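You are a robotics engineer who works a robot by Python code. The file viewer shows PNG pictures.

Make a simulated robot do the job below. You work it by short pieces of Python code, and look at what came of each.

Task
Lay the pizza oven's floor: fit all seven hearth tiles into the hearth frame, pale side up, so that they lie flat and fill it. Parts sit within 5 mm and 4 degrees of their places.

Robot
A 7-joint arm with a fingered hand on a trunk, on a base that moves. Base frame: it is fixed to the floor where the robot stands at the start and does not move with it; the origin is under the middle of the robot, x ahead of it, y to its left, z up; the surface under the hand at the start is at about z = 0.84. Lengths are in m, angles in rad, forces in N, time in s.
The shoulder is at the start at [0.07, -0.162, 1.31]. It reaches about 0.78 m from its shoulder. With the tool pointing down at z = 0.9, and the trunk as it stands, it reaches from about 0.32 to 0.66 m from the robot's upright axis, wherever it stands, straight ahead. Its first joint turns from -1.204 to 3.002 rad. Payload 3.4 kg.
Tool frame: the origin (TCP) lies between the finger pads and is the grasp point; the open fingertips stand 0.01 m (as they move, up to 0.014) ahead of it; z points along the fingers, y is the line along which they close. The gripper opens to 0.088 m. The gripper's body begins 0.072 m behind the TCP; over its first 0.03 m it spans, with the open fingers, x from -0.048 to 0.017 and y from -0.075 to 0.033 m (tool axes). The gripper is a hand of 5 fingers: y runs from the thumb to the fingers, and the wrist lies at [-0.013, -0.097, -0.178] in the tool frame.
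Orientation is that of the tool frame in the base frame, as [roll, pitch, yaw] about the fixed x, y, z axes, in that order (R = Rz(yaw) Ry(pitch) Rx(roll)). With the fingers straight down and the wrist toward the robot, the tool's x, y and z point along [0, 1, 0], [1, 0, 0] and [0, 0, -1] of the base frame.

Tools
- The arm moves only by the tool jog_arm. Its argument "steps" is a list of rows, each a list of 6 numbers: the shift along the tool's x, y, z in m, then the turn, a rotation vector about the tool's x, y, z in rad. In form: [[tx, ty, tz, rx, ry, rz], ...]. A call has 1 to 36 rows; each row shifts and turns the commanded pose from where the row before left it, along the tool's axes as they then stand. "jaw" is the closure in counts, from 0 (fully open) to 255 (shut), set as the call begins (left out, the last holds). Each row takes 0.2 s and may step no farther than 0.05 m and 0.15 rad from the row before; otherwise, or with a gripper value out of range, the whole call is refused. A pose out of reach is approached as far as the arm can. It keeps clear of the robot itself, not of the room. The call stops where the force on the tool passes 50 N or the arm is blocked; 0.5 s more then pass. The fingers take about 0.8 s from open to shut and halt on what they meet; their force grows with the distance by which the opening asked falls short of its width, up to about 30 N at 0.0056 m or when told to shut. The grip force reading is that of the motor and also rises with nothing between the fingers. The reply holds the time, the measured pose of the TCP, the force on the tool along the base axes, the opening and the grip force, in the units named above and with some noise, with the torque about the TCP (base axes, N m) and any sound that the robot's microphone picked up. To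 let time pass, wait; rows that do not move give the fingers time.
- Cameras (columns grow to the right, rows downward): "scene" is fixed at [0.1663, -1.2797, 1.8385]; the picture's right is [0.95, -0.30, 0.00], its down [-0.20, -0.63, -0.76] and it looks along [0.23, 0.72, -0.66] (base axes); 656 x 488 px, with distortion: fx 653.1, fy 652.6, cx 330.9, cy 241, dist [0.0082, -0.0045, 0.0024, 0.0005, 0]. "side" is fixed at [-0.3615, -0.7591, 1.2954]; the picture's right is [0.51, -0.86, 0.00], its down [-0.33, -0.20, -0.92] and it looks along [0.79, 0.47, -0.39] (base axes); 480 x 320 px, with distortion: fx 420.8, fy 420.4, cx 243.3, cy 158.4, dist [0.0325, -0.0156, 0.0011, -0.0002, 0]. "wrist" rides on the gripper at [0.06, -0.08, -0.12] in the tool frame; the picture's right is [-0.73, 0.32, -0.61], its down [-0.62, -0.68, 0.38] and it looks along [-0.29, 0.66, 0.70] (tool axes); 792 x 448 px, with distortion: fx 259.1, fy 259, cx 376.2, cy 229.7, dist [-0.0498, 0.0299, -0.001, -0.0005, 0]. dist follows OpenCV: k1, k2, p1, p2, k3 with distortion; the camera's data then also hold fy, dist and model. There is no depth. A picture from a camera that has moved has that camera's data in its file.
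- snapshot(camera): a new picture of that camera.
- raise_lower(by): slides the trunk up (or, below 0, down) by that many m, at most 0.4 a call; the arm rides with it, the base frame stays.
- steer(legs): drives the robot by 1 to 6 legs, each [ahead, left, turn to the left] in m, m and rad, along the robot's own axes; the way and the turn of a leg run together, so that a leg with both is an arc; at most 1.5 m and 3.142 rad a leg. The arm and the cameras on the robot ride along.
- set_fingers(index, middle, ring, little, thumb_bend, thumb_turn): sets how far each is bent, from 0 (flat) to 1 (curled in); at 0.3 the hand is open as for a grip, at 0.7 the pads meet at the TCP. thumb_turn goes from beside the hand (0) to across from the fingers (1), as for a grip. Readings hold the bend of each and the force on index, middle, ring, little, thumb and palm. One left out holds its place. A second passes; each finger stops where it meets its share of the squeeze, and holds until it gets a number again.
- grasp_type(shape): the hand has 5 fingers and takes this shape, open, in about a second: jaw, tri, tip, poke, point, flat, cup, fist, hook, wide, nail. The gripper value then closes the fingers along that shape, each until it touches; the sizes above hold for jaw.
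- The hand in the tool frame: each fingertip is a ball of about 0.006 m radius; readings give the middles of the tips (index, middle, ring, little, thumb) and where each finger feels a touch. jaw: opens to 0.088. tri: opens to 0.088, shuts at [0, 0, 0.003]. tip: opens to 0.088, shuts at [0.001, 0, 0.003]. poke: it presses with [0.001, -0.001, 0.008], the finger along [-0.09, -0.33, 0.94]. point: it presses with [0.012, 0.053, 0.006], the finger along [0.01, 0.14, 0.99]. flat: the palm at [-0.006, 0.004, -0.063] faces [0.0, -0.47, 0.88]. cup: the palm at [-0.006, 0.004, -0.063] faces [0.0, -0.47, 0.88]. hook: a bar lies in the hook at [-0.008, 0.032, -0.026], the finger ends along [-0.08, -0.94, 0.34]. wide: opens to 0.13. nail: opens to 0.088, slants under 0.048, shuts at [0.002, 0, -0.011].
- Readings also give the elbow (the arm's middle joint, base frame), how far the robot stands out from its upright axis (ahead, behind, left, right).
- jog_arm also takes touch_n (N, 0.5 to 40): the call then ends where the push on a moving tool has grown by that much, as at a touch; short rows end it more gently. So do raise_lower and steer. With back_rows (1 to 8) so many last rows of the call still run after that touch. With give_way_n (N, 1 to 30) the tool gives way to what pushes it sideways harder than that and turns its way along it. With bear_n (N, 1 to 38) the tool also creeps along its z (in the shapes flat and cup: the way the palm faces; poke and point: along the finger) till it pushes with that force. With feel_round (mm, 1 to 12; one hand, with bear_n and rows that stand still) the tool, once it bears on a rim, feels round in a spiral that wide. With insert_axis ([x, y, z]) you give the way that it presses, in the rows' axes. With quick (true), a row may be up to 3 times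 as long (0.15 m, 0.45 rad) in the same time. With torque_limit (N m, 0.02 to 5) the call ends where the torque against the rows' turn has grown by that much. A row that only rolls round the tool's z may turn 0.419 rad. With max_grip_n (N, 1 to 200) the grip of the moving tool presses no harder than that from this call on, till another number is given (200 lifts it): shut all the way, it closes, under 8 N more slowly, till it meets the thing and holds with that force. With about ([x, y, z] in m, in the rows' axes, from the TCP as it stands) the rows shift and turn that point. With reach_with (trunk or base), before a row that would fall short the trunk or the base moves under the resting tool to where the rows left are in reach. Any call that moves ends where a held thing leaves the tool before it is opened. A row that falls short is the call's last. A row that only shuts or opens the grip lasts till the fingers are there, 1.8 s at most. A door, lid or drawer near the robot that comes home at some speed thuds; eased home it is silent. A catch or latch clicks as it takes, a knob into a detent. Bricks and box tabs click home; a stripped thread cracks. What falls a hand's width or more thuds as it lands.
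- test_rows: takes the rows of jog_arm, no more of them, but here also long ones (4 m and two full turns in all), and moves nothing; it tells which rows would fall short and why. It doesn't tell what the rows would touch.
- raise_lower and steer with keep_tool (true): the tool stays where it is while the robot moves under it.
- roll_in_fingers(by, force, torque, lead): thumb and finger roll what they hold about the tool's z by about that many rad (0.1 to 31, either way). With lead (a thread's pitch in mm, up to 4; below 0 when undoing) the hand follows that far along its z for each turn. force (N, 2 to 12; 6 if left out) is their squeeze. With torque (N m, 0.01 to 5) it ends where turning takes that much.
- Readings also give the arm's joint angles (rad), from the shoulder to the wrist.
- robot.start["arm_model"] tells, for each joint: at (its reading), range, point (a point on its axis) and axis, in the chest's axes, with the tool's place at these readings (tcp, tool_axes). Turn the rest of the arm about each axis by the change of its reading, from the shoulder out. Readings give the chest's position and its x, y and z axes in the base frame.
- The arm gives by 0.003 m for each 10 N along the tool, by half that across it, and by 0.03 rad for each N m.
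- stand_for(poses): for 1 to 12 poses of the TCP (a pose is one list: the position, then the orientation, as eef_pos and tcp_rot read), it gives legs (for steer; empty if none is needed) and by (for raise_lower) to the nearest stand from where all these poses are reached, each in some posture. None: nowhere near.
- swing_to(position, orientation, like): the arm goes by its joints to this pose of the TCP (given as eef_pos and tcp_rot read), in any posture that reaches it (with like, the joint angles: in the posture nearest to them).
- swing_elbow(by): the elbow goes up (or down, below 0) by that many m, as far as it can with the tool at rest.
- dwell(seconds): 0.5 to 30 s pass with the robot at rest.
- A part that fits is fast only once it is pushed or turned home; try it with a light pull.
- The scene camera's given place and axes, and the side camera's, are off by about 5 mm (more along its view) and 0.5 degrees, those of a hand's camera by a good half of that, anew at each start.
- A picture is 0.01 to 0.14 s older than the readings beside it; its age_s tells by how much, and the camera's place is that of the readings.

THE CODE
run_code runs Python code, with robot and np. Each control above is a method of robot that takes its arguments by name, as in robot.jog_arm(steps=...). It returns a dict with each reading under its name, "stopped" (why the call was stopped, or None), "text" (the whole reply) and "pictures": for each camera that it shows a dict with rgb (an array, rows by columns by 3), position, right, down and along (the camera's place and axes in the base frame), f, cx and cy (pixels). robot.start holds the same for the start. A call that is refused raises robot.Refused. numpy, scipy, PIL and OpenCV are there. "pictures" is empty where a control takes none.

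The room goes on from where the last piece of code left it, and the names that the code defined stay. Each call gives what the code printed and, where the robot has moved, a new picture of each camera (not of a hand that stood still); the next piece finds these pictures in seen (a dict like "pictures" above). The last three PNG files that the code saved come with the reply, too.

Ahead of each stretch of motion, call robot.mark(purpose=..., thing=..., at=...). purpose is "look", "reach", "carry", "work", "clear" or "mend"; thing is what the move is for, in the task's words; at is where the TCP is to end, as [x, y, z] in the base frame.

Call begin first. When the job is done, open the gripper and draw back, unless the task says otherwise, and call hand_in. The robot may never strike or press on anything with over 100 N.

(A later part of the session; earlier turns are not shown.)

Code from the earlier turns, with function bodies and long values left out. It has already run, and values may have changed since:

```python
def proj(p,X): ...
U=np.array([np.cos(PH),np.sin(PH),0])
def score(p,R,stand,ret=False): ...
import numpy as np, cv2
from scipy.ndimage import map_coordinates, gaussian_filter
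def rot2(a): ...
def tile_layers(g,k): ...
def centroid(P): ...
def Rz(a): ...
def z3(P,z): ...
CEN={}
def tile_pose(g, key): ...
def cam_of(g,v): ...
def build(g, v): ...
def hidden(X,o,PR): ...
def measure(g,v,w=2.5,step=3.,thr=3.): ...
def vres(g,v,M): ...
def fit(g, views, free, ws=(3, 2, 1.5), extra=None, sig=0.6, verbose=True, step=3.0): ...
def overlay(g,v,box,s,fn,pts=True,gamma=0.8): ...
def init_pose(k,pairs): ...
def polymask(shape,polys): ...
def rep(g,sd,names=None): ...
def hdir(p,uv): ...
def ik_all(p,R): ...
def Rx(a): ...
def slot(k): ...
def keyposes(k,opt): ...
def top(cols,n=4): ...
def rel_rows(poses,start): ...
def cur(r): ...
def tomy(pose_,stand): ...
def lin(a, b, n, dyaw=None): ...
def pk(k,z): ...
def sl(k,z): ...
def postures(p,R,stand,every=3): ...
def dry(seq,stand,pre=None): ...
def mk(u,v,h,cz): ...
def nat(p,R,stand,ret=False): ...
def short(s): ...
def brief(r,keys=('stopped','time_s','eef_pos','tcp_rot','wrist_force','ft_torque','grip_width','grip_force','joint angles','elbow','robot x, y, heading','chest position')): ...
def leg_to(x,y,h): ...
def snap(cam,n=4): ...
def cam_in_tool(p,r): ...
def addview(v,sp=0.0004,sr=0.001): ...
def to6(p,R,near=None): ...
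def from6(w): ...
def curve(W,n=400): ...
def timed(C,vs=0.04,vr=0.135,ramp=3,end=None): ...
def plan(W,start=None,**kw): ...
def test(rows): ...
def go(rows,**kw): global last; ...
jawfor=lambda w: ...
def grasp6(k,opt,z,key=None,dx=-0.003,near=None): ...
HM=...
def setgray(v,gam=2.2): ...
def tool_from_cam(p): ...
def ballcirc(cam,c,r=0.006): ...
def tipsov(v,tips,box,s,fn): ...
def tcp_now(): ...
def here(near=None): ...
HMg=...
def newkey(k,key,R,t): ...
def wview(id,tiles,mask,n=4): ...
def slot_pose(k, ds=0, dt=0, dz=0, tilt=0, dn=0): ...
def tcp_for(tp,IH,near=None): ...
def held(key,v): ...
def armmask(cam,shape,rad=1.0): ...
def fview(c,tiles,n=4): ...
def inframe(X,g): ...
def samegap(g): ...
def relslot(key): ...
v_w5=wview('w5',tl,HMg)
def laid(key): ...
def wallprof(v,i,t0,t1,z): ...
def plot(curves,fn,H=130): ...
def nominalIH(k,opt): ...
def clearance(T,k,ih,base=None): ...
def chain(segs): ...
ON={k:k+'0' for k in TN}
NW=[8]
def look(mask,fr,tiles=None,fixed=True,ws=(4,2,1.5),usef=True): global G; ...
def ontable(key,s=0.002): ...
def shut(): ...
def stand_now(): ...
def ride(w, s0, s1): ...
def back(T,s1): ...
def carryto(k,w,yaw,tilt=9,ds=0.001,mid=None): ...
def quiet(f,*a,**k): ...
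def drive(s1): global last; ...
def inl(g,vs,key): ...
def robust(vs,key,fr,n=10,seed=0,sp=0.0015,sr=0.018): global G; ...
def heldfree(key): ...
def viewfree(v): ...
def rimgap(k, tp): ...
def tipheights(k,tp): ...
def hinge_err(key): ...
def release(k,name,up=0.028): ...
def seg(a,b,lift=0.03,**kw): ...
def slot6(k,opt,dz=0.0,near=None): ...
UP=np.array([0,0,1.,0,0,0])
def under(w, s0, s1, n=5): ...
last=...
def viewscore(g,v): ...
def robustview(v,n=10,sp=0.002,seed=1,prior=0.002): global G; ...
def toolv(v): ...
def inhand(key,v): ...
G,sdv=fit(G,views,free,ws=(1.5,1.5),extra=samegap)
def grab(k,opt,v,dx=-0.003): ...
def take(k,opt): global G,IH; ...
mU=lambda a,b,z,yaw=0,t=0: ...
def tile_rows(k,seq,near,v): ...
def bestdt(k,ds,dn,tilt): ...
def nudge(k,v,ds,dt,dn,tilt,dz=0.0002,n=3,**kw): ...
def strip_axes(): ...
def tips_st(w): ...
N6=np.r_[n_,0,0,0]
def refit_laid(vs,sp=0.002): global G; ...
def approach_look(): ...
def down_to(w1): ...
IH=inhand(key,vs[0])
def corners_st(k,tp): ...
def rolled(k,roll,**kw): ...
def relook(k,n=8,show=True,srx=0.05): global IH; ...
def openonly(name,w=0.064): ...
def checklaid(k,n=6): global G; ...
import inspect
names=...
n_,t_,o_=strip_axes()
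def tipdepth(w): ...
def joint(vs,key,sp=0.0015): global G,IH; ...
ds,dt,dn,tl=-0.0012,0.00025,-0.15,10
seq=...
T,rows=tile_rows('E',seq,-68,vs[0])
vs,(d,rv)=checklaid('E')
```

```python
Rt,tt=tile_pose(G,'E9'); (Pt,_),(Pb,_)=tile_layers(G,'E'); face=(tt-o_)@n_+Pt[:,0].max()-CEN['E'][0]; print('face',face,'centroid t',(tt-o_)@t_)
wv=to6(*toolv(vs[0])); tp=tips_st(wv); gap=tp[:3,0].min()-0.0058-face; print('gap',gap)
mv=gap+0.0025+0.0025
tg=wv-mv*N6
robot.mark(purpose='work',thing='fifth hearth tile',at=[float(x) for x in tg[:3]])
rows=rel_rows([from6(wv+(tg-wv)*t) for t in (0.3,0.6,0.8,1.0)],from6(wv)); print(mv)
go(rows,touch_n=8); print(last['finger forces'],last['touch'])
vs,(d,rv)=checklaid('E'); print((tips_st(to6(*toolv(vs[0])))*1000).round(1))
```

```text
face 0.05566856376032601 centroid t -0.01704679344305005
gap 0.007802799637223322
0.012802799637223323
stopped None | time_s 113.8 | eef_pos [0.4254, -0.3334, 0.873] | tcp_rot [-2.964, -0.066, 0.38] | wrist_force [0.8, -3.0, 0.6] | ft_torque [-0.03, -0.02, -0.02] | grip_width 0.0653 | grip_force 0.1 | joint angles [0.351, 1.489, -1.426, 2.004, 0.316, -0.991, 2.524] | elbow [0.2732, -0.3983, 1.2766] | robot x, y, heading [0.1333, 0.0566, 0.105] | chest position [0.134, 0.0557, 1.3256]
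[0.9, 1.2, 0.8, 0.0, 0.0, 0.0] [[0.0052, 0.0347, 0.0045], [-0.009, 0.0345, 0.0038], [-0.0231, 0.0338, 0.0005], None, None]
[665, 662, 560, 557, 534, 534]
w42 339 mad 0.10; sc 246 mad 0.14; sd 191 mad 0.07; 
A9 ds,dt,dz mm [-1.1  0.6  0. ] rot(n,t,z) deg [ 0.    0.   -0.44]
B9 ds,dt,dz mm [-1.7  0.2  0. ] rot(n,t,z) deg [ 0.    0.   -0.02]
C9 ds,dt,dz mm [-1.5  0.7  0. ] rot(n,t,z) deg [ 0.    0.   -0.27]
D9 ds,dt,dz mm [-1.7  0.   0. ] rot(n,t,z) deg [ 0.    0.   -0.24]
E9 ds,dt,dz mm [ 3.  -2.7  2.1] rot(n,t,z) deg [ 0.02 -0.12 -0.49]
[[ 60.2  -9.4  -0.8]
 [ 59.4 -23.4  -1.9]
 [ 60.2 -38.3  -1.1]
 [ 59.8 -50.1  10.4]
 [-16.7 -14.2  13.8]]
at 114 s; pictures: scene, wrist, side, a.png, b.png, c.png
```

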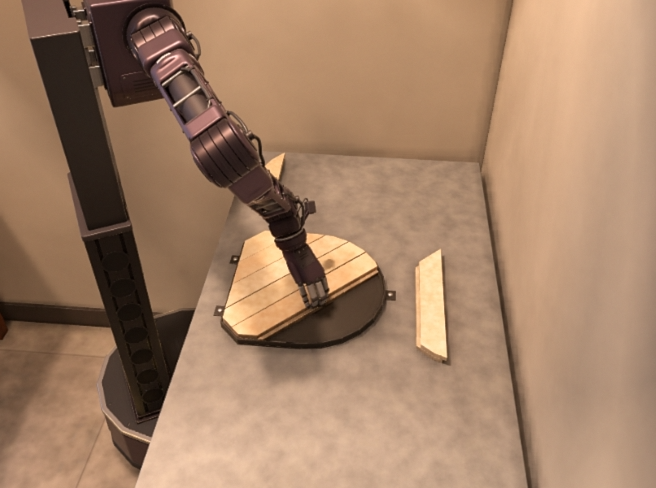

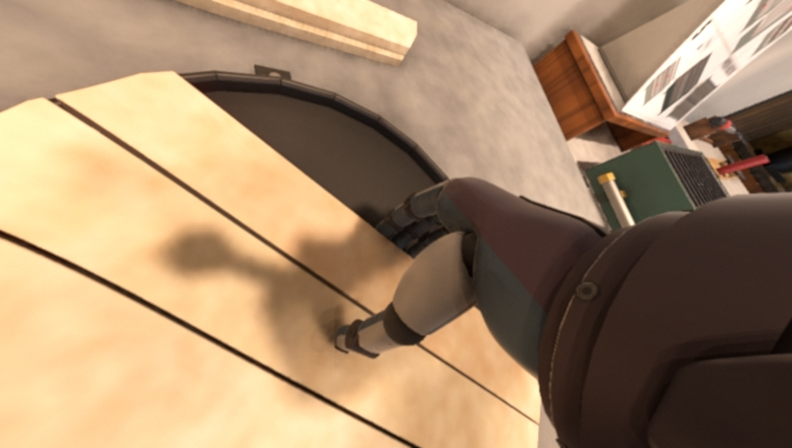

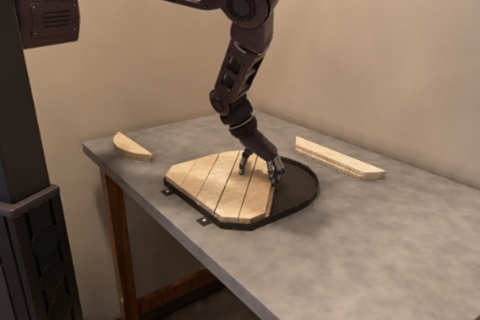

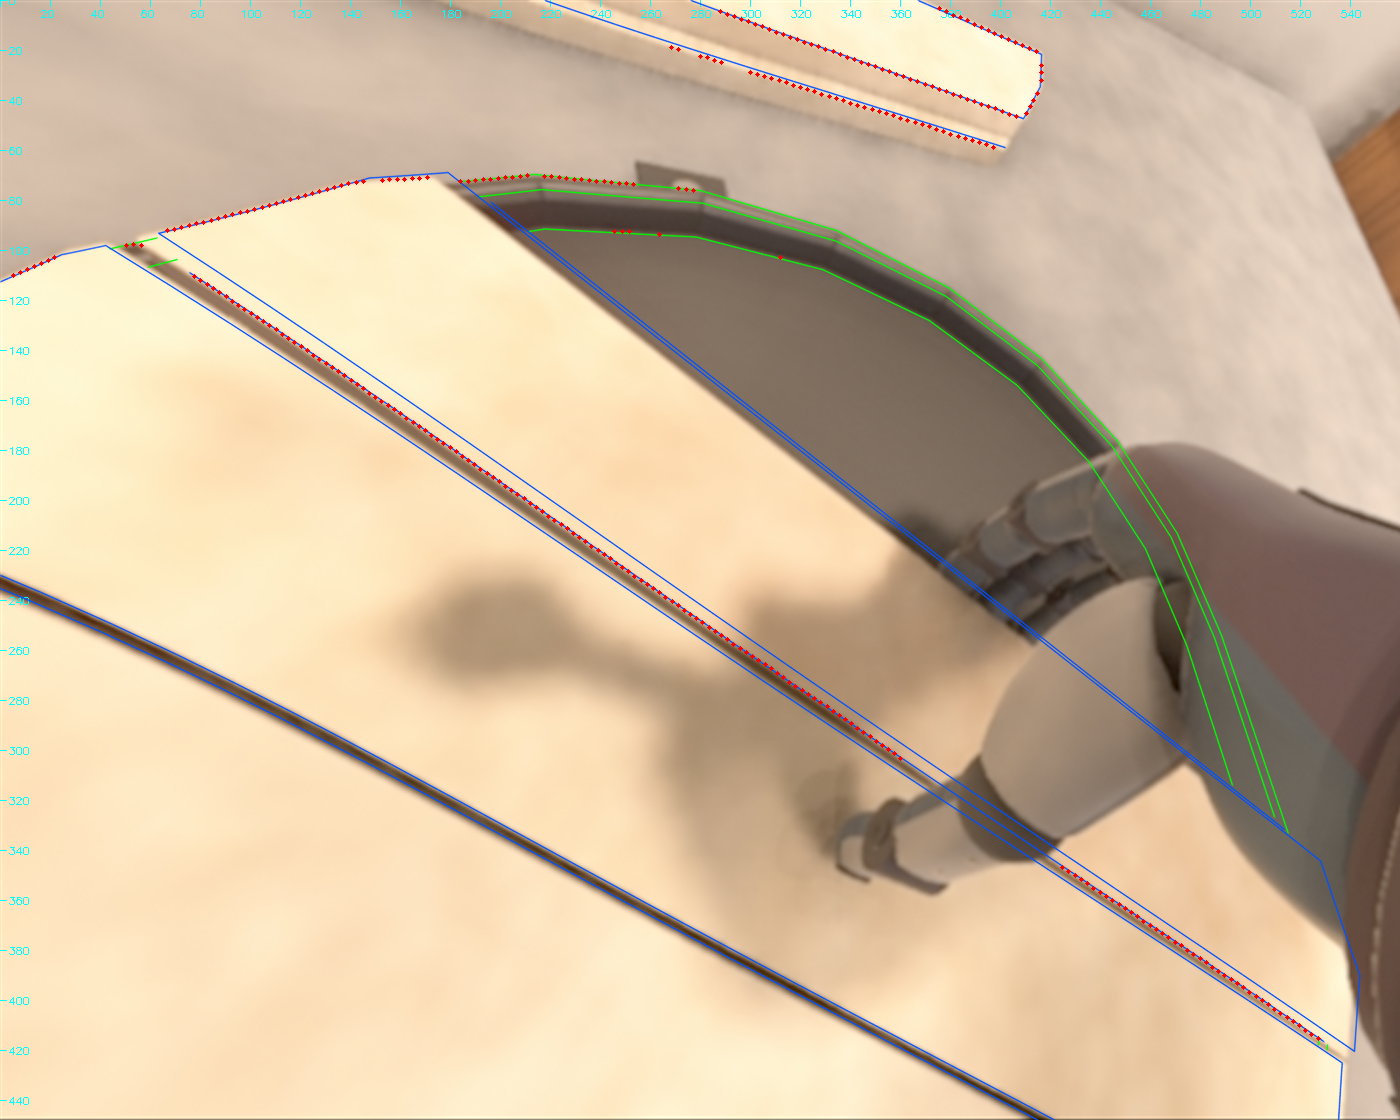

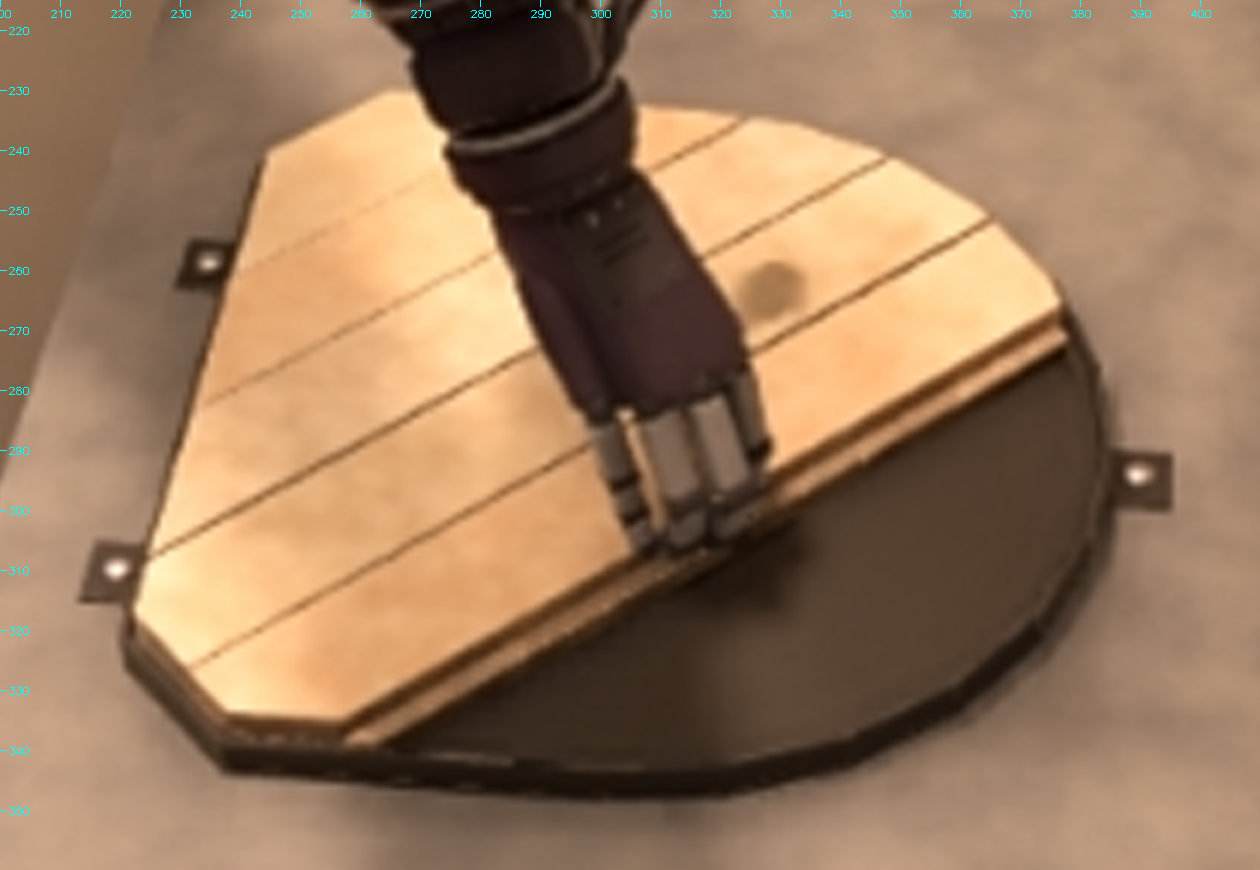

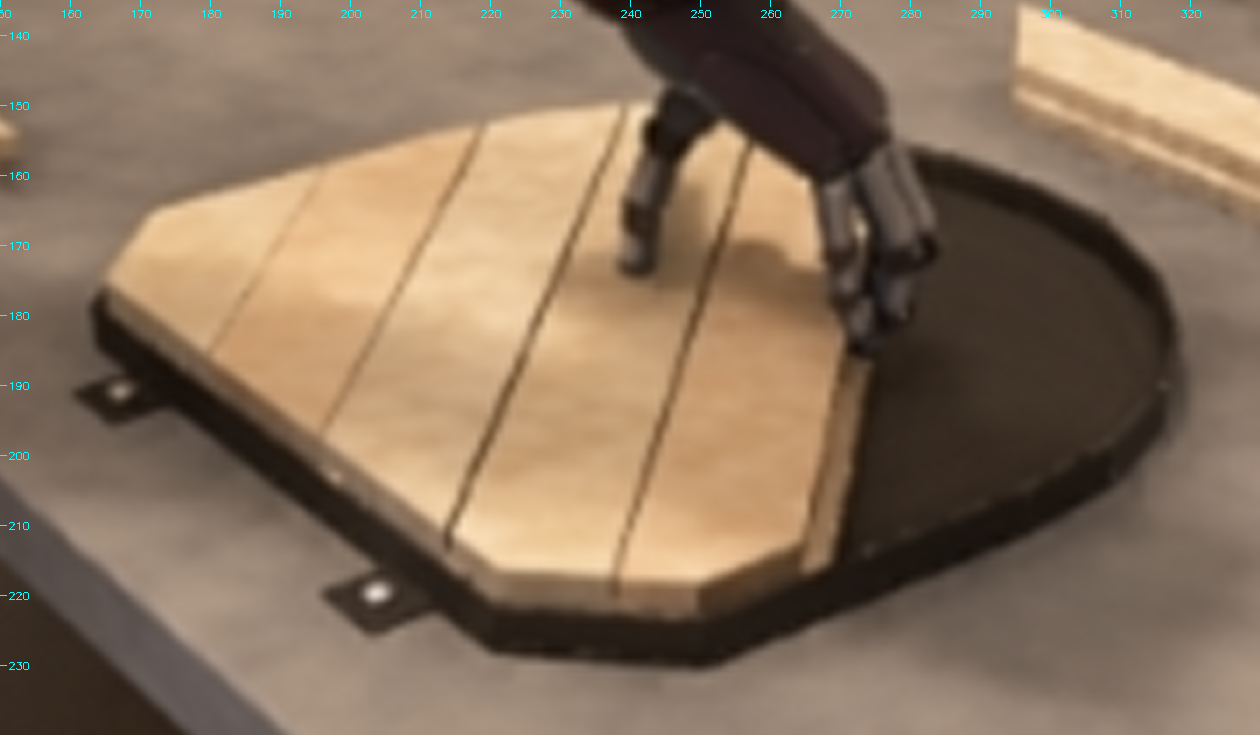

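```python
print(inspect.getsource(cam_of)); print([n for n in names if 'proj' in n or 'ray' in n or n in('px','unproj','snap')])
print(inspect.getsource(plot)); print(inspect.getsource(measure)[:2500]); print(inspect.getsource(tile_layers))
```

```text
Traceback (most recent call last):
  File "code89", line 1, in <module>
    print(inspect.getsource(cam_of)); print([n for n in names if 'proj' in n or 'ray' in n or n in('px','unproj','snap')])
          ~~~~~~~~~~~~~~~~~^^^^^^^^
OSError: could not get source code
at 114 s; pictures: none, as the robot has not moved
```

```python
print(names[:45])
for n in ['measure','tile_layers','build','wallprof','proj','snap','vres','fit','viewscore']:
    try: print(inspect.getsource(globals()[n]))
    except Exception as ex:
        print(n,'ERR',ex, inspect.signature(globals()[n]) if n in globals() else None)
c=cam_of(G,vs[0]); print({k:(type(v_).__name__,np.shape(v_)) for k,v_ in c.items()}); print(vs[0].keys(), vs[0]['pic'].keys())
```

```text
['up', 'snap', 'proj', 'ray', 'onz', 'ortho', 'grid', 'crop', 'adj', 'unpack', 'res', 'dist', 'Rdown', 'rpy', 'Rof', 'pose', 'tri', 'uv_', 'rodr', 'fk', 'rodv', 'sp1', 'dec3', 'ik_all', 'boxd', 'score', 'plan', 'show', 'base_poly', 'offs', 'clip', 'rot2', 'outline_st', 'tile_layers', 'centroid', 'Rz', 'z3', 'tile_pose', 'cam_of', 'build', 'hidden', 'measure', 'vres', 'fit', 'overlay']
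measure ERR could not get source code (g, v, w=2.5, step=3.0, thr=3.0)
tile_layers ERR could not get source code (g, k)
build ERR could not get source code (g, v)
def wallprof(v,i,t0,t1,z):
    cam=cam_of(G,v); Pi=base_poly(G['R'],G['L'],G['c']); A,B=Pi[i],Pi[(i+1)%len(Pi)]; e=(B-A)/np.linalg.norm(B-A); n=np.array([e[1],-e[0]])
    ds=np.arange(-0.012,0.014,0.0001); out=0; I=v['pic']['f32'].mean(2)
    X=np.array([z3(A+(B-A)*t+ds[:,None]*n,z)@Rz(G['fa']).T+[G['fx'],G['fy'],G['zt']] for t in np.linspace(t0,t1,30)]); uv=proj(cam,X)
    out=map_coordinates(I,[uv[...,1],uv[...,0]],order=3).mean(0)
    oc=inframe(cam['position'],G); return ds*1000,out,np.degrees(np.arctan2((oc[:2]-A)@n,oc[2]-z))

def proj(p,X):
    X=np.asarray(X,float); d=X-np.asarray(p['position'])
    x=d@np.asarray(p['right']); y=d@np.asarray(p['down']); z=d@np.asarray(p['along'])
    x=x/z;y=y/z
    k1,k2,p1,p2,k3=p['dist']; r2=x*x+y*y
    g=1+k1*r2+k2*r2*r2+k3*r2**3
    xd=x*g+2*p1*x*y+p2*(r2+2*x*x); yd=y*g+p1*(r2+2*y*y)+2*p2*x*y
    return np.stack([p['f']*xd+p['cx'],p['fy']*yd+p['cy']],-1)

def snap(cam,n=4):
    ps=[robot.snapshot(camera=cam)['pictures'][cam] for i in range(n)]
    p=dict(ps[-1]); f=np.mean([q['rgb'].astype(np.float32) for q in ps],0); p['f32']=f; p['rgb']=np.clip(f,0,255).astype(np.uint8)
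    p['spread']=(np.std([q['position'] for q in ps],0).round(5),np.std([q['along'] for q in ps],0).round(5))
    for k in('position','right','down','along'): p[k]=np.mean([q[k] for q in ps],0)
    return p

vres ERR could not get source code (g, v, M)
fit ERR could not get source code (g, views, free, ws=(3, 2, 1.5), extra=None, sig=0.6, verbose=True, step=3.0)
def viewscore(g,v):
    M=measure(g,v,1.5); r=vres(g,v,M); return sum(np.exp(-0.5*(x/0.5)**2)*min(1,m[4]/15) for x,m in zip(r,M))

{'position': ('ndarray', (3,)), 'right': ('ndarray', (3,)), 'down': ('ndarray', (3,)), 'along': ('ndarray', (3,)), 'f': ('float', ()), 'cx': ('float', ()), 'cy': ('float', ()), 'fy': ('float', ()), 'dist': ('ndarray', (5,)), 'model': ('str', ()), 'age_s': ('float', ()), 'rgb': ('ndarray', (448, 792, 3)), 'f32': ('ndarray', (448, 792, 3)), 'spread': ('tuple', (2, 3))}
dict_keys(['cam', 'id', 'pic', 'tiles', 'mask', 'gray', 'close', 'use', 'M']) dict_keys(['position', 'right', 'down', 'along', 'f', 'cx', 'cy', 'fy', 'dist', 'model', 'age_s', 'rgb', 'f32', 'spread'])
at 114 s; pictures: none, as the robot has not moved
```

```python
def setlaid(k,ds,dt=0,dn=0):
    newkey(k,k+'9',*slot_pose(k,ds=ds,dt=dt,dn=dn))
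    for c in('z','rx','ry'): G.pop(k+'9'+c,None)
    G[k+'9z']=slot_pose(k)[1][2] if False else None; G.pop(k+'9z')
print({k:round(v_,4) for k,v_ in G.items() if k.startswith('D9') or k.startswith('E9')}, tile_pose(G,'D9')[1])
def seamprof(v,t0,t1,s0=-0.16,s1=0.17,z=None,n=40):
    cam=cam_of(G,v); n_,t_,o_=strip_axes(); s=np.arange(s0,s1,0.0001); z=G['zt']+G['hf']+G['T'] if z is None else z
    X=o_+s[None,:,None]*n_+np.linspace(t0,t1,n)[:,None,None]*t_+[0,0,z]; uv=proj(cam,X); I=v['pic']['f32'].mean(2)
    ok=(uv[...,0]>1)&(uv[...,0]<I.shape[1]-2)&(uv[...,1]>1)&(uv[...,1]<I.shape[0]-2)
    p=map_coordinates(I,[uv[...,1],uv[...,0]],order=3,mode='nearest'); return s*1000,np.where(ok.all(0),p.mean(0),np.nan)
NOM={k:(tile_layers(G,k)[0][0][:,0].min()*1000,tile_layers(G,k)[0][0][:,0].max()*1000) for k in 'ABCDEFG'}; print({k:np.round(x,1) for k,x in NOM.items()})
def seams(v,bands,ks,pr=True):
    out={}
    for t0,t1 in bands:
        s,p=seamprof(v,t0,t1); row=[]
        for a,b in zip(ks[:-1],ks[1:]):
            c=(NOM[a][1]+NOM[b][0])/2; m=(s>c-9)&(s<c+9); ss,pp=s[m],p[m]
            if np.isnan(pp).any(): continue
            i=pp.argmin(); L=np.median(pp[(ss<ss[i]-4)]) if (ss<ss[i]-4).any() else np.nan; Rr=np.median(pp[ss>ss[i]+4]) if (ss>ss[i]+4).any() else np.nan
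            try:
                l=ss[:i][np.where(pp[:i]>(L+pp[i])/2)[0][-1]]; r=ss[i:][np.where(pp[i:]>(Rr+pp[i])/2)[0][0]]
            except Exception: continue
            row.append('%s%+.1f|%s%+.1f w%.1f d%.0f'%(a,l-NOM[a][1],b,r-NOM[b][0],r-l,(L+Rr)/2-pp[i])); out[(t0,a)]=(l-NOM[a][1],r-NOM[b][0])
        if pr: print(v['cam'],(t0,t1),' ; '.join(row))
    return out
setlaid('E',0.0005,0,-0.4); setlaid('D',-0.0007,0,-0.15); print(tile_pose(G,'E9')[1])
v=vs[0]; robustview(v,n=6)
seams(v,[(0.11,0.14),(0.08,0.11),(0.05,0.08),(0.02,0.05),(-0.10,-0.07),(-0.15,-0.11)],'BCDE')
seams(vs[1],[(0.08,0.14),(-0.10,-0.07),(-0.15,-0.11)],'ABCDE')
seams(vs[2],[(0.08,0.14),(-0.10,-0.05),(-0.15,-0.11)],'ABCDE')
overlay(G,v,(0,0,560,448),2.5,'a.png',gamma=0.6)
```

```text
{'D9x': 0.405, 'D9y': -0.2992, 'D9n': -1.1861, 'E9x': 0.426, 'E9y': -0.3505, 'E9n': -1.1905} [ 0.40498063 -0.29923285  0.84443844]
{'A': array([-197.1, -146.3]), 'B': array([-144.4,  -95.9]), 'C': array([-94.3, -45.4]), 'D': array([-43.8,   5.1]), 'E': array([ 5.8, 54.7]), 'F': array([ 56.2, 104.8]), 'G': array([106.5, 159.3])}
[ 0.42757496 -0.34713273  0.84443844]
scores [129, 111, 111, 111, 111, 111] view [-0.3, 1.7, -2.4, -0.3, -0.4, 0.2]
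wr (0.11, 0.14) D-1.2|E+1.0 w2.9 d146
wr (0.08, 0.11) C-2.6|D-2.1 w2.1 d181 ; D-1.4|E+0.7 w2.8 d143
wr (0.05, 0.08) C-2.8|D-2.3 w2.1 d173 ; D-1.5|E+0.4 w2.6 d139
wr (0.02, 0.05) C-3.0|D-2.5 w2.1 d177 ; D-1.6|E+0.2 w2.5 d106
wr (-0.1, -0.07) D-2.4|E-1.0 w2.1 d108
wr (-0.15, -0.11) D-2.7|E-1.4 w2.0 d98
sc (0.08, 0.14) B-3.2|C-0.1 w4.7 d41 ; C-2.2|D+0.5 w4.3 d60 ; D-1.1|E+2.6 w4.4 d85
sc (-0.1, -0.07) B-3.3|C-0.4 w4.5 d25 ; C-2.8|D-0.1 w4.3 d62 ; D-2.0|E+1.4 w4.1 d53
sc (-0.15, -0.11) C-3.2|D-0.5 w4.3 d66 ; D-2.2|E+1.0 w3.9 d46
sd (0.08, 0.14) B-3.4|C-0.2 w4.8 d36 ; C-2.2|D+0.7 w4.5 d54 ; D-1.5|E+2.2 w4.4 d54
sd (-0.1, -0.05) B-3.0|C-0.6 w4.0 d28 ; C-2.7|D-0.3 w4.0 d67 ; D-1.9|E+1.2 w3.8 d52
sd (-0.15, -0.11) C-3.0|D-0.7 w3.9 d70 ; D-2.2|E+0.7 w3.6 d54
at 114 s; pictures: a.png
```

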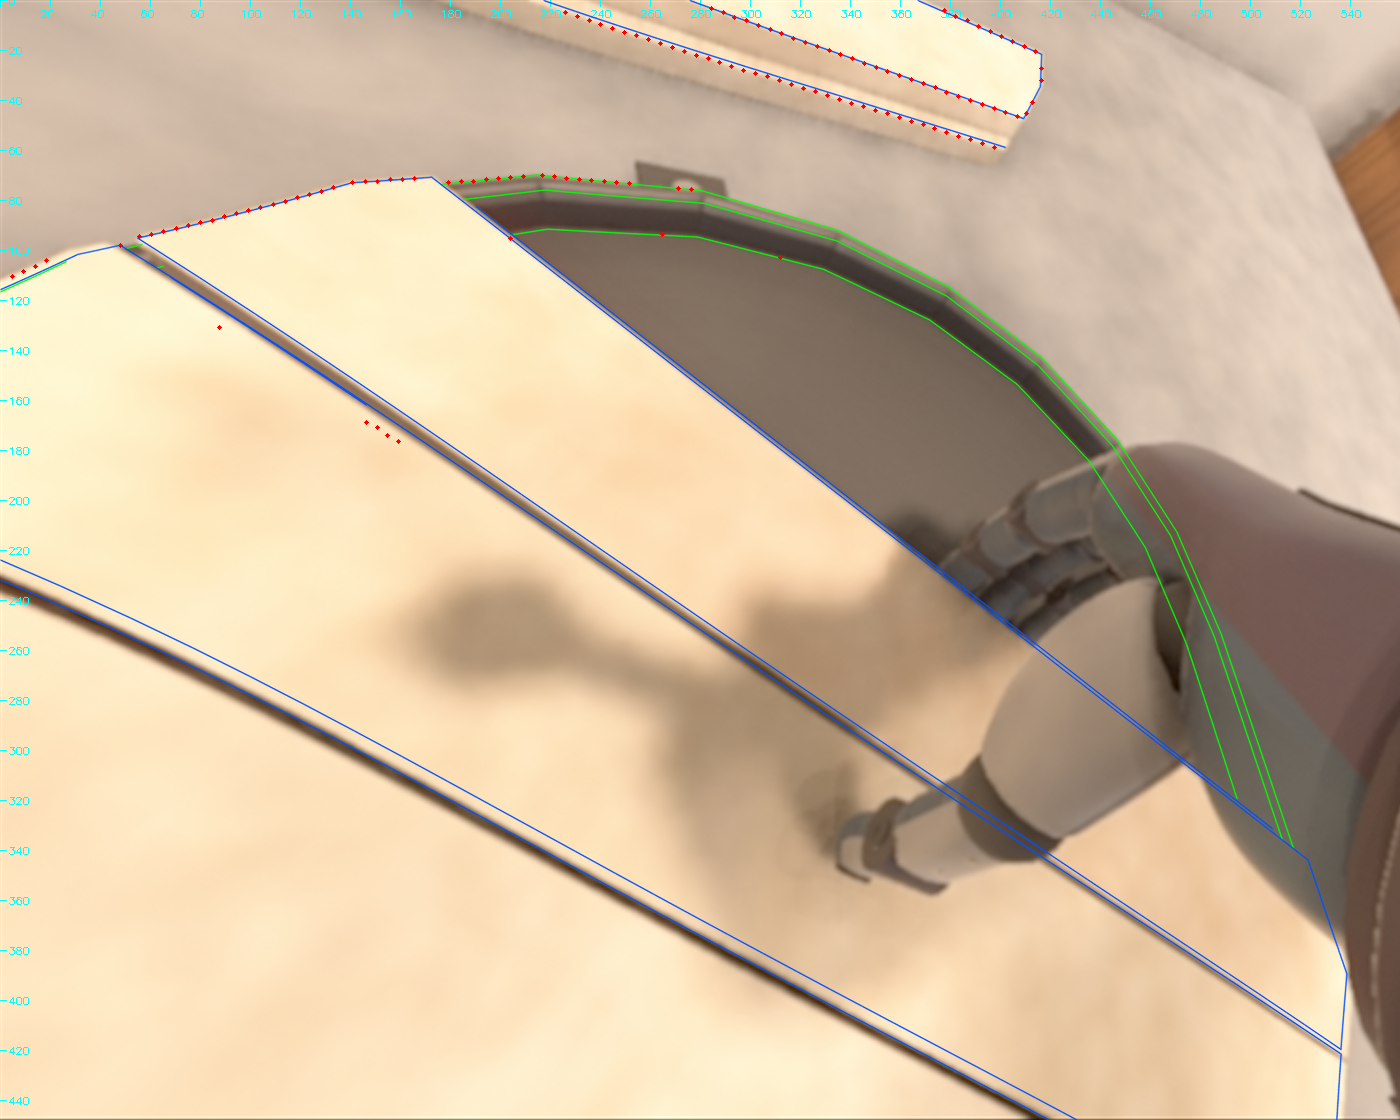

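```python
wv=here(); tg=wv-0.0035*N6
robot.mark(purpose='work',thing='fifth hearth tile',at=[float(x) for x in tg[:3]])
rows=rel_rows([from6(wv+(tg-wv)*t) for t in (0.5,1.0)],from6(wv))
go(rows); print(last['finger forces'],last['touch'],last['fingertips'])
def laidviews(n=4):
    id='w%d'%NW[0]; NW[0]+=1; tiles=list(ON.values())
    v=wview(id,tiles,HM|HMg,n=n); v['close']=True; v['use']=v_w5['use']; robustview(v,n=6); return [v,fview('sc',tiles,n),fview('sd',tiles,n)]
vs=laidviews()
seams(vs[0],[(0.11,0.14),(0.08,0.11),(0.05,0.08),(0.02,0.05),(-0.10,-0.07),(-0.15,-0.11)],'BCDE')
seams(vs[1],[(0.08,0.14),(-0.10,-0.07),(-0.15,-0.11)],'ABCDE')
seams(vs[2],[(0.08,0.14),(-0.10,-0.05),(-0.15,-0.11)],'ABCDE');
```

```text
stopped None | time_s 114.8 | eef_pos [0.4265, -0.3304, 0.8724] | tcp_rot [-2.966, -0.066, 0.38] | wrist_force [3.3, -5.5, -1.3] | ft_torque [-0.04, 0.02, 0.02] | grip_width 0.0641 | grip_force 0.0 | joint angles [0.349, 1.485, -1.426, 2.014, 0.309, -1.004, 2.531] | elbow [0.2759, -0.3982, 1.276] | robot x, y, heading [0.1333, 0.0567, 0.105] | chest position [0.1334, 0.0545, 1.3263]
[2.2, 2.2, 1.0, 0.0, 0.1, 0.0] [[0.0056, 0.035, 0.0044], [-0.0107, 0.0354, 0.0045], [-0.0227, 0.0349, 0.0011], None, None] [[0.0049, 0.0391, 0.0025], [-0.0102, 0.0396, 0.0038], [-0.024, 0.0392, 0.0008], [-0.0359, 0.037, -0.0113], [0.0002, -0.0391, 0.0016]]
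scores [128, 116, 116, 116, 107, 107] view [0.2, -2.4, 1.8, -1.1, -1.6, 1.6]
wr (0.11, 0.14) D+1.9|E+2.3 w1.1 d46
wr (0.08, 0.11) C+1.3|D+1.7 w2.0 d182 ; D+1.6|E+2.1 w1.2 d46
wr (0.05, 0.08) C+1.1|D+1.5 w2.0 d174 ; D+1.4|E+1.9 w1.2 d40
wr (0.02, 0.05) C+0.9|D+1.3 w2.0 d174 ; D+1.3|E+1.8 w1.2 d35
wr (-0.1, -0.07) D+0.3|E+1.2 w1.6 d36
wr (-0.15, -0.11) D-0.1|E+0.9 w1.7 d31
sc (0.08, 0.14) B-3.2|C-0.1 w4.7 d41 ; C-2.3|D+0.4 w4.3 d58 ; D-2.4|E+1.0 w4.1 d11
sc (-0.1, -0.07) B-3.3|C-0.4 w4.5 d24 ; C-2.9|D-0.1 w4.4 d59 ; D-2.9|E+0.4 w4.0 d14
sc (-0.15, -0.11) C-3.3|D-0.6 w4.3 d64 ; D-3.3|E-0.3 w3.7 d14
sd (0.08, 0.14) B-3.4|C-0.2 w4.8 d36
sd (-0.1, -0.05) B-3.0|C-0.6 w4.0 d28 ; C-2.7|D-0.3 w4.0 d64 ; D-2.9|E+0.2 w3.8 d17
sd (-0.15, -0.11) C-3.1|D-0.9 w3.8 d65 ; D-3.0|E-0.3 w3.4 d11
at 115 s; pictures: scene, wrist, side
```

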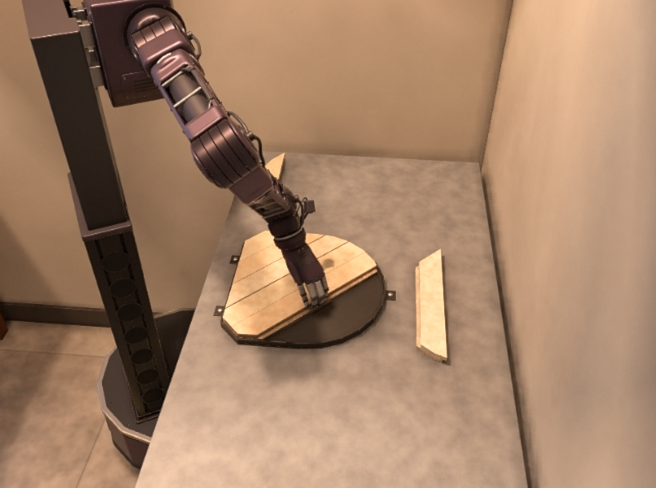

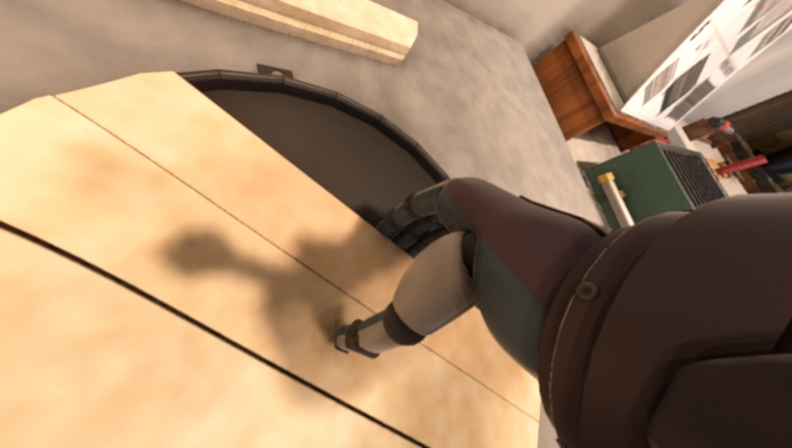

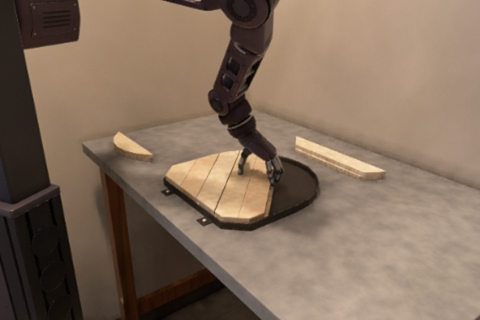

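```python
setlaid('E',-0.0012,0,-0.2); setlaid('D',-0.0009,0,-0.2)
def g6r(k,opt,ry=4.5,dz=0.0002,key=None,near=None,dx=-0.003):
    g=grasp6(k,opt,G['zt']+G['T']+dz,key=key,dx=dx,near=near); g[5]=ry; return g
def ihof(k,g,key=None):
    P,R=from6(g); Rt,tt=tile_pose(G,key or k+'0'); return R.T@Rt,R.T@(tt-P)
gF=g6r('F',2); gG=g6r('G',2); ihF=ihof('F',gF); ihG=ihof('G',gG)
pF=tcp_for(slot_pose('F',tilt=10),ihF,112); pG=tcp_for(slot_pose('G',tilt=10),ihG,112)
print(gF.round(3),pF.round(3),gG.round(3),pG.round(3),sep='\n')
def sc6(w,s): return score(*from6(w),s)
import time,itertools
t0=time.time(); res=[]
midF=[gF+(pF-gF)*t+0.05*UP for t in(0.33,0.66)]
for u,v_,h,cz in itertools.product((0.05,0.1,0.15,0.2,0.23),(0.1,0,-0.1,-0.15,-0.2,-0.3),(-25,-12,0,12,25),(1.33,)):
    s=mk(u,v_,h,cz); a=[sc6(w,s) for w in (pF,gF,pG,gG)]; res.append(((u,v_,h,cz),a))
print(time.time()-t0)
for key,nm in((lambda r:min(r[1][:2]),'F'),(lambda r:min(r[1][2:]),'G'),(lambda r:min(r[1]),'all'),(lambda r:r[1][3],'gG')):
    print(nm)
    for r in sorted(res,key=key,reverse=True)[:8]: print(r[0],np.round(r[1],2))
```

```text
[  0.662  -0.43    0.862 -22.68    0.      4.5  ]
[  0.455  -0.389   0.871 112.672 -10.01    4.454]
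[  0.441   0.106   0.862 -22.142   0.      4.5  ]
[  0.479  -0.436   0.87  112.672 -10.01    4.454]
1.1682698726654053
F
(0.23, -0.1, 12, 1.33) [ 0.56  0.56  0.42 -0.17]
(0.2, -0.2, 25, 1.33) [ 0.57  0.54  0.45 -1.  ]
(0.2, -0.2, 0, 1.33) [ 0.53  0.55  0.4  -1.  ]
(0.2, -0.15, 12, 1.33) [ 0.53  0.57  0.39 -0.27]
(0.23, -0.1, 0, 1.33) [ 0.53  0.57  0.4  -0.28]
(0.2, -0.2, 12, 1.33) [ 0.55  0.53  0.42 -1.  ]
(0.2, -0.15, 25, 1.33) [ 0.52  0.59  0.39 -0.05]
(0.23, -0.15, 25, 1.33) [ 0.61  0.51  0.46 -0.1 ]
G
(0.15, -0.1, 25, 1.33) [0.36 0.82 0.19 0.08]
(0.1, -0.15, 25, 1.33) [0.26 0.81 0.06 0.12]
(0.15, -0.15, 25, 1.33) [0.41 0.75 0.27 0.03]
(0.15, 0, 12, 1.33) [ 0.22  0.89 -0.01 -0.02]
(0.2, -0.1, 25, 1.33) [ 0.49  0.68  0.34 -0.02]
(0.2, 0, 25, 1.33) [ 0.29  0.69  0.17 -0.03]
(0.1, -0.1, 25, 1.33) [ 0.2   0.82 -0.04  0.11]
(0.15, 0, 25, 1.33) [ 0.21  0.95 -0.03 -0.04]
all
(0.15, -0.1, 25, 1.33) [0.36 0.82 0.19 0.08]
(0.1, -0.15, 25, 1.33) [0.26 0.81 0.06 0.12]
(0.15, -0.15, 25, 1.33) [0.41 0.75 0.27 0.03]
(0.15, 0, 12, 1.33) [ 0.22  0.89 -0.01 -0.02]
(0.2, -0.1, 25, 1.33) [ 0.49  0.68  0.34 -0.02]
(0.2, 0, 25, 1.33) [ 0.29  0.69  0.17 -0.03]
(0.1, -0.1, 25, 1.33) [ 0.2   0.82 -0.04  0.11]
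(0.15, 0, 25, 1.33) [ 0.21  0.95 -0.03 -0.04]
gG
(0.05, -0.15, 25, 1.33) [ 0.06  0.42 -1.    0.19]
(0.05, -0.1, 25, 1.33) [-0.02  0.43 -1.    0.16]
(0.05, -0.1, 12, 1.33) [-0.11  0.22 -1.    0.12]
(0.1, -0.15, 25, 1.33) [0.26 0.81 0.06 0.12]
(0.1, -0.1, 25, 1.33) [ 0.2   0.82 -0.04  0.11]
(0.05, 0, 0, 1.33) [-1.  -1.  -1.   0.1]
(0.05, 0, 12, 1.33) [-1.    0.11 -1.    0.09]
(0.15, -0.1, 25, 1.33) [0.36 0.82 0.19 0.08]
at 115 s; pictures: none, as the robot has not moved
```

```python
def colgap(s):
    x,y,h,cz=s; C=np.array([[-0.05,-0.11],[-0.05,0.11],[-0.2,-0.11],[-0.2,0.11]])@rot2(h).T+[x,y]; return 0.287-(C@U[:2]).max()
res=[]; t0=time.time()
for u,v_,h,cz in itertools.product((0.0,0.05,0.1,0.13,0.16,0.19),(0.05,0,-0.05,-0.1,-0.15,-0.2,-0.25,-0.3),(25,35,45,55,65,75),(1.27,1.33,1.39)):
    s=mk(u,v_,h,cz)
    if colgap(s)<0.035: continue
    a=[sc6(w,s) for w in (pF,gF,pG,gG)]; res.append(((u,v_,h,cz),a,colgap(s)))
print(time.time()-t0)
for r in sorted(res,key=lambda r:min(r[1]),reverse=True)[:20]: print(r[0],np.round(r[1],2),round(r[2],3))
```

```text
4.371456146240234
(0.13, -0.25, 55, 1.33) [0.24 0.69 0.23 0.2 ] 0.06
(0.1, -0.25, 45, 1.27) [0.31 0.76 0.19 0.19] 0.104
(0.13, -0.3, 65, 1.33) [0.17 0.52 0.19 0.25] 0.049
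(0.13, -0.2, 45, 1.33) [0.37 0.82 0.2  0.17] 0.074
(0.16, -0.15, 45, 1.39) [0.35 0.79 0.17 0.17] 0.044
(0.1, -0.2, 35, 1.27) [0.31 0.74 0.17 0.16] 0.121
(0.1, -0.25, 45, 1.33) [0.33 0.83 0.16 0.17] 0.104
(0.16, -0.2, 45, 1.33) [0.3  0.72 0.31 0.15] 0.044
(0.13, -0.3, 55, 1.27) [0.17 0.73 0.15 0.18] 0.06
(0.13, -0.25, 45, 1.33) [0.43 0.77 0.27 0.14] 0.074
(0.13, -0.15, 35, 1.33) [0.33 0.85 0.18 0.14] 0.091
(0.13, -0.25, 55, 1.27) [0.15 0.64 0.14 0.15] 0.06
(0.13, -0.2, 35, 1.27) [0.4  0.68 0.25 0.14] 0.091
(0.13, -0.2, 35, 1.33) [0.39 0.78 0.24 0.13] 0.091
(0.13, -0.25, 45, 1.27) [0.13 0.67 0.22 0.17] 0.074
(0.1, -0.3, 55, 1.27) [0.13 0.82 0.14 0.21] 0.09
(0.13, -0.3, 65, 1.27) [0.17 0.46 0.13 0.17] 0.049
(0.13, -0.15, 35, 1.27) [0.21 0.76 0.2  0.13] 0.091
(0.16, -0.2, 45, 1.39) [0.42 0.8  0.24 0.12] 0.044
(0.1, -0.15, 25, 1.27) [0.29 0.75 0.13 0.12] 0.139
at 115 s; pictures: none, as the robot has not moved
```

```python
w=here(); w1=w+0.045*UP+0.006*N6
def route(s):
    s=np.array(s); s[3]=stand_now()[3]; wr=ride(w1,stand_now(),s); aF=gF+0.035*UP; aG=gG+0.035*UP
    S=[plan([wr+(aF-wr)*0.5+0.01*UP,aF,gF],start=wr)[0],seg(gF,pF,lift=0.06)[0],seg(pF,gG,lift=0.06)[0],seg(gG,pG,lift=0.06)[0]]
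    return wr,[np.array([w1])]+[back(T,s) for T in S]
for c in [(0.13,-0.25,55),(0.13,-0.2,45),(0.1,-0.25,45),(0.13,-0.25,45),(0.13,-0.3,65),(0.13,-0.15,35),(0.15,-0.22,50),(0.15,-0.25,55),(0.12,-0.28,55),(0.15,-0.18,45)]:
    s=mk(*c,1.33); wr,S=route(s); print(c,wr.round(3),round(colgap(s),3)); r=chain(S); print(str(r)[:600])
```

```text
(0.13, -0.25, 55) [  0.513  -0.319   0.919 -18.964  10.243   3.839] 0.06
segment ends at rows [1, 5, 15, 24, 33]
row 23, 24, 25, 26, 31 (row 23: the arm would meet the robot's body; short by 0.024 m and 0.105 rad; another posture of the arm reaches the last pose; with reach_with the robot looks for a place from which the rows are in reach)
(0.13, -0.2, 45) [  0.518  -0.357   0.919 -28.964  10.243   3.839] 0.074
segment ends at rows [1, 5, 15, 24, 33]
row 23, 24, 25, 26, 31 (row 23: the arm would meet the robot's body; short by 0.037 m and 0.157 rad; another posture of the arm reaches the last pose; with reach_with the robot looks for a place from which the rows are in reach)
(0.1, -0.25, 45) [  0.471  -0.391   0.919 -28.964  10.243   3.839] 0.104
segment ends at rows [1, 5, 15, 24, 33]
row 18, 31, 32, 33 (row 18: the arm can't take that pose from this posture; short by 0.016 m and 0.07 rad; another posture of the arm reaches the last pose; with reach_with the robot looks for a place from which the rows are in reach)
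(0.13, -0.25, 45) [  0.499  -0.403   0.919 -28.964  10.243   3.839] 0.074
segment ends at rows [1, 5, 15, 24, 33]
row 23, 24, 25, 26 (row 23: the arm would meet the robot's body; short by 0.038 m and 0.175 rad; another posture of the arm reaches the last pose; with reach_with the robot looks for a place from which the rows are in reach)
(0.13, -0.3, 65) [ 0.492 -0.279  0.919 -8.964 10.243  3.839] 0.049
segment ends at rows [1, 5, 15, 25, 34]
every row is in reach
(0.13, -0.15, 35) [  0.509  -0.391   0.919 -38.964  10.243   3.839] 0.091
segment ends at rows [1, 5, 15, 24, 33]
row 9, 10, 11, 12, 13, 14, 15, 16, 17, 18, 21, 22, 23, 24, 25, 26, 27, 28 (row 9: joint 7 at its end (1 is at the shoulder); short by 0.013 m and 0.14 rad; another posture of the arm reaches the last pose; with reach_with the robot looks for a place from which the rows are in reach)
(0.15, -0.22, 50) [  0.537  -0.341   0.919 -23.964  10.243   3.839] 0.047
segment ends at rows [1, 4, 13, 22, 31]
row 21, 22, 23, 24, 29 (row 21: the arm would meet the robot's body; short by 0.072 m and 0.314 rad; another posture of the arm reaches the last pose; with reach_with the robot looks for a place from which the rows are in reach)
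(0.15, -0.25, 55) [  0.531  -0.326   0.919 -18.964  10.243   3.839] 0.04
segment ends at rows [1, 5, 15, 24, 33]
row 23, 24, 25, 26 (row 23: the arm would meet the robot's body; short by 0.041 m and 0.175 rad; another posture of the arm reaches the last pose; with reach_with the robot looks for a place from which the rows are in reach)
(0.12, -0.28, 55) [  0.492  -0.342   0.919 -18.964  10.243   3.839] 0.07
segment ends at rows [1, 5, 15, 24, 33]
every row is in reach
(0.15, -0.18, 45) [  0.544  -0.346   0.919 -28.964  10.243   3.839] 0.054
segment ends at rows [1, 4, 13, 22, 31]
row 21, 22, 23, 24, 29 (row 21: the arm would meet the robot's body; short by 0.072 m and 0.314 rad; another posture of the arm reaches the last pose; with reach_with the robot looks for a place from which the rows are in reach)
at 115 s; pictures: scene, wrist, side
```

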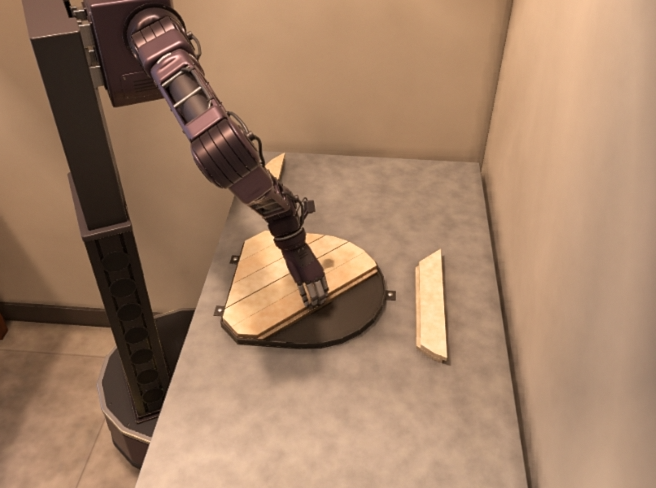

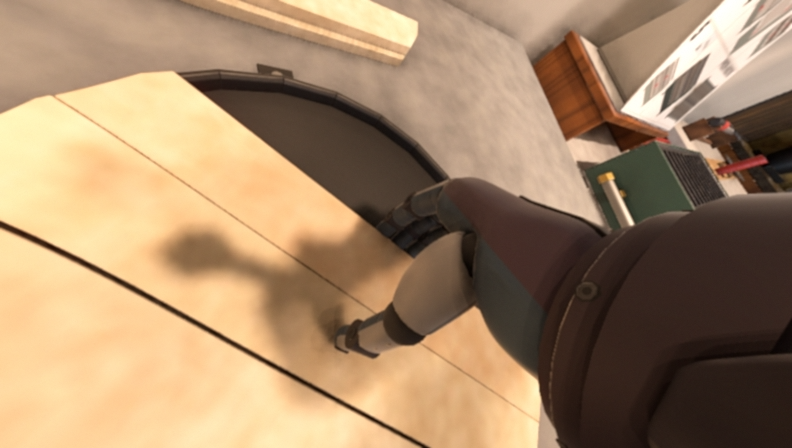

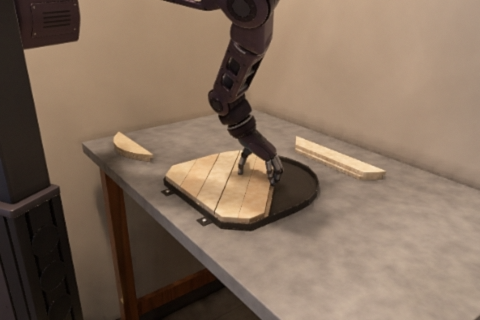

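```python
import io,contextlib
def qchain(S):
    with contextlib.redirect_stdout(io.StringIO()): return chain(S)
for h in (55,60,65,70):
    for u in (0.09,0.11,0.13):
        row=[]
        for v_ in (-0.26,-0.29,-0.32,-0.35):
            s=mk(u,v_,h,1.33); wr,S=route(s); r=str(qchain(S)); row.append('ok' if r.startswith('every') else r.split('(')[0][4:].replace(' ',''))
        print(h,u,row)
```

```text
55 0.09 ['ok', 'ok', '10,24,25', '24,25,26']
55 0.11 ['24', 'ok', '24,25', '11,24,25,26']
55 0.13 ['23,24,25,26,31', '31', '24', '10,11,12,13,14,15,16,17,18,24,25']
60 0.09 ['ok', 'ok', '25', '24,25']
60 0.11 ['ok', 'ok', '25', '24,25']
60 0.13 ['23,24,25,26,27', 'ok', '24', '24']
65 0.09 ['ok', 'ok', 'ok', '23,24']
65 0.11 ['ok', 'ok', 'ok', '24,25']
65 0.13 ['22,23,24,25', 'ok', 'ok', '24,25']
70 0.09 ['33', 'ok', 'ok', '23,24,25']
70 0.11 ['ok', 'ok', 'ok', '23,24']
70 0.13 ['ok', 'ok', 'ok', '23,24']
at 115 s; pictures: scene, wrist, side
```

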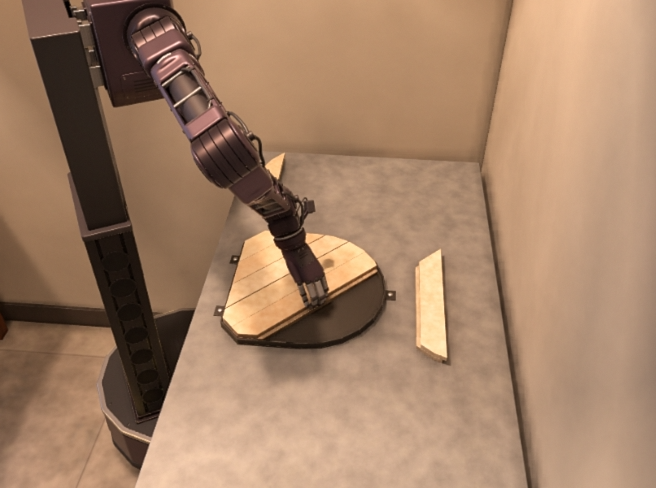

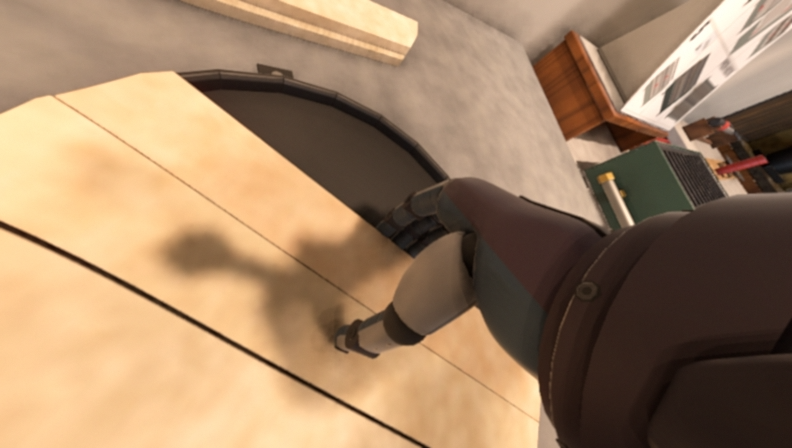

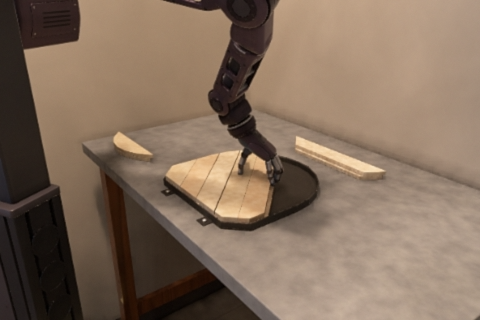

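```python
S1=mk(0.11,-0.285,62,1.33); print(S1,colgap(S1),leg_to(*S1[:3]))
wr,S=route(S1); print(wr.round(3),qchain(S))
w=here(); w1=w+0.045*UP+0.008*N6
robot.mark(purpose='clear',thing='fifth hearth tile',at=[float(x) for x in w1[:3]])
T,rows=plan([w+0.006*N6+0.002*UP,w+0.008*N6+0.02*UP,w1],start=w,vs=0.018,ramp=2,end=1); print((T-w).round(4)[:,:3]); go(rows)
robot.mark(purpose='reach',thing='sixth hearth tile',at=[float(x) for x in gF[:3]])
drive(S1)
```

```text
(np.float64(-0.008504032222243704), np.float64(-0.3053730201507053), np.float64(1.0821041362364843), 1.33) 0.07208881257202401 [-0.33315634435881547, -0.22986721037234267, 0.9771041362364843]
[  0.482  -0.283   0.919 -11.964  10.243   3.839] every row is in reach
[[ 0.0015 -0.0037  0.0049]
 [ 0.0026 -0.0063  0.0177]
 [ 0.003  -0.0073  0.0341]
 [ 0.003  -0.0074  0.045 ]]
stopped None | time_s 116.4 | eef_pos [0.4273, -0.3355, 0.9176] | tcp_rot [-2.96, -0.067, 0.379] | wrist_force [-0.1, 0.2, 0.2] | ft_torque [0.0, 0.04, -0.03] | grip_width 0.0638 | grip_force 0.0 | joint angles [0.379, 1.613, -1.384, 2.129, 0.398, -1.009, 2.468] | elbow [0.2618, -0.401, 1.3143] | robot x, y, heading [0.1333, 0.0567, 0.105] | chest position [0.1323, 0.056, 1.3262]
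stopped None | time_s 119.7 | eef_pos [0.4873, -0.2811, 0.9181] | tcp_rot [-2.96, -0.068, 1.358] | wrist_force [-0.2, -0.1, 0.1] | ft_torque [0.0, 0.0, 0.01] | grip_width 0.0638 | grip_force 0.0 | joint angles [0.379, 1.614, -1.384, 2.128, 0.401, -1.005, 2.466] | elbow [0.4513, -0.4536, 1.316] | robot x, y, heading [0.0013, -0.3, 1.085] | chest position [-0.0026, -0.3054, 1.3256]
at 120 s; pictures: scene, wrist, side
```

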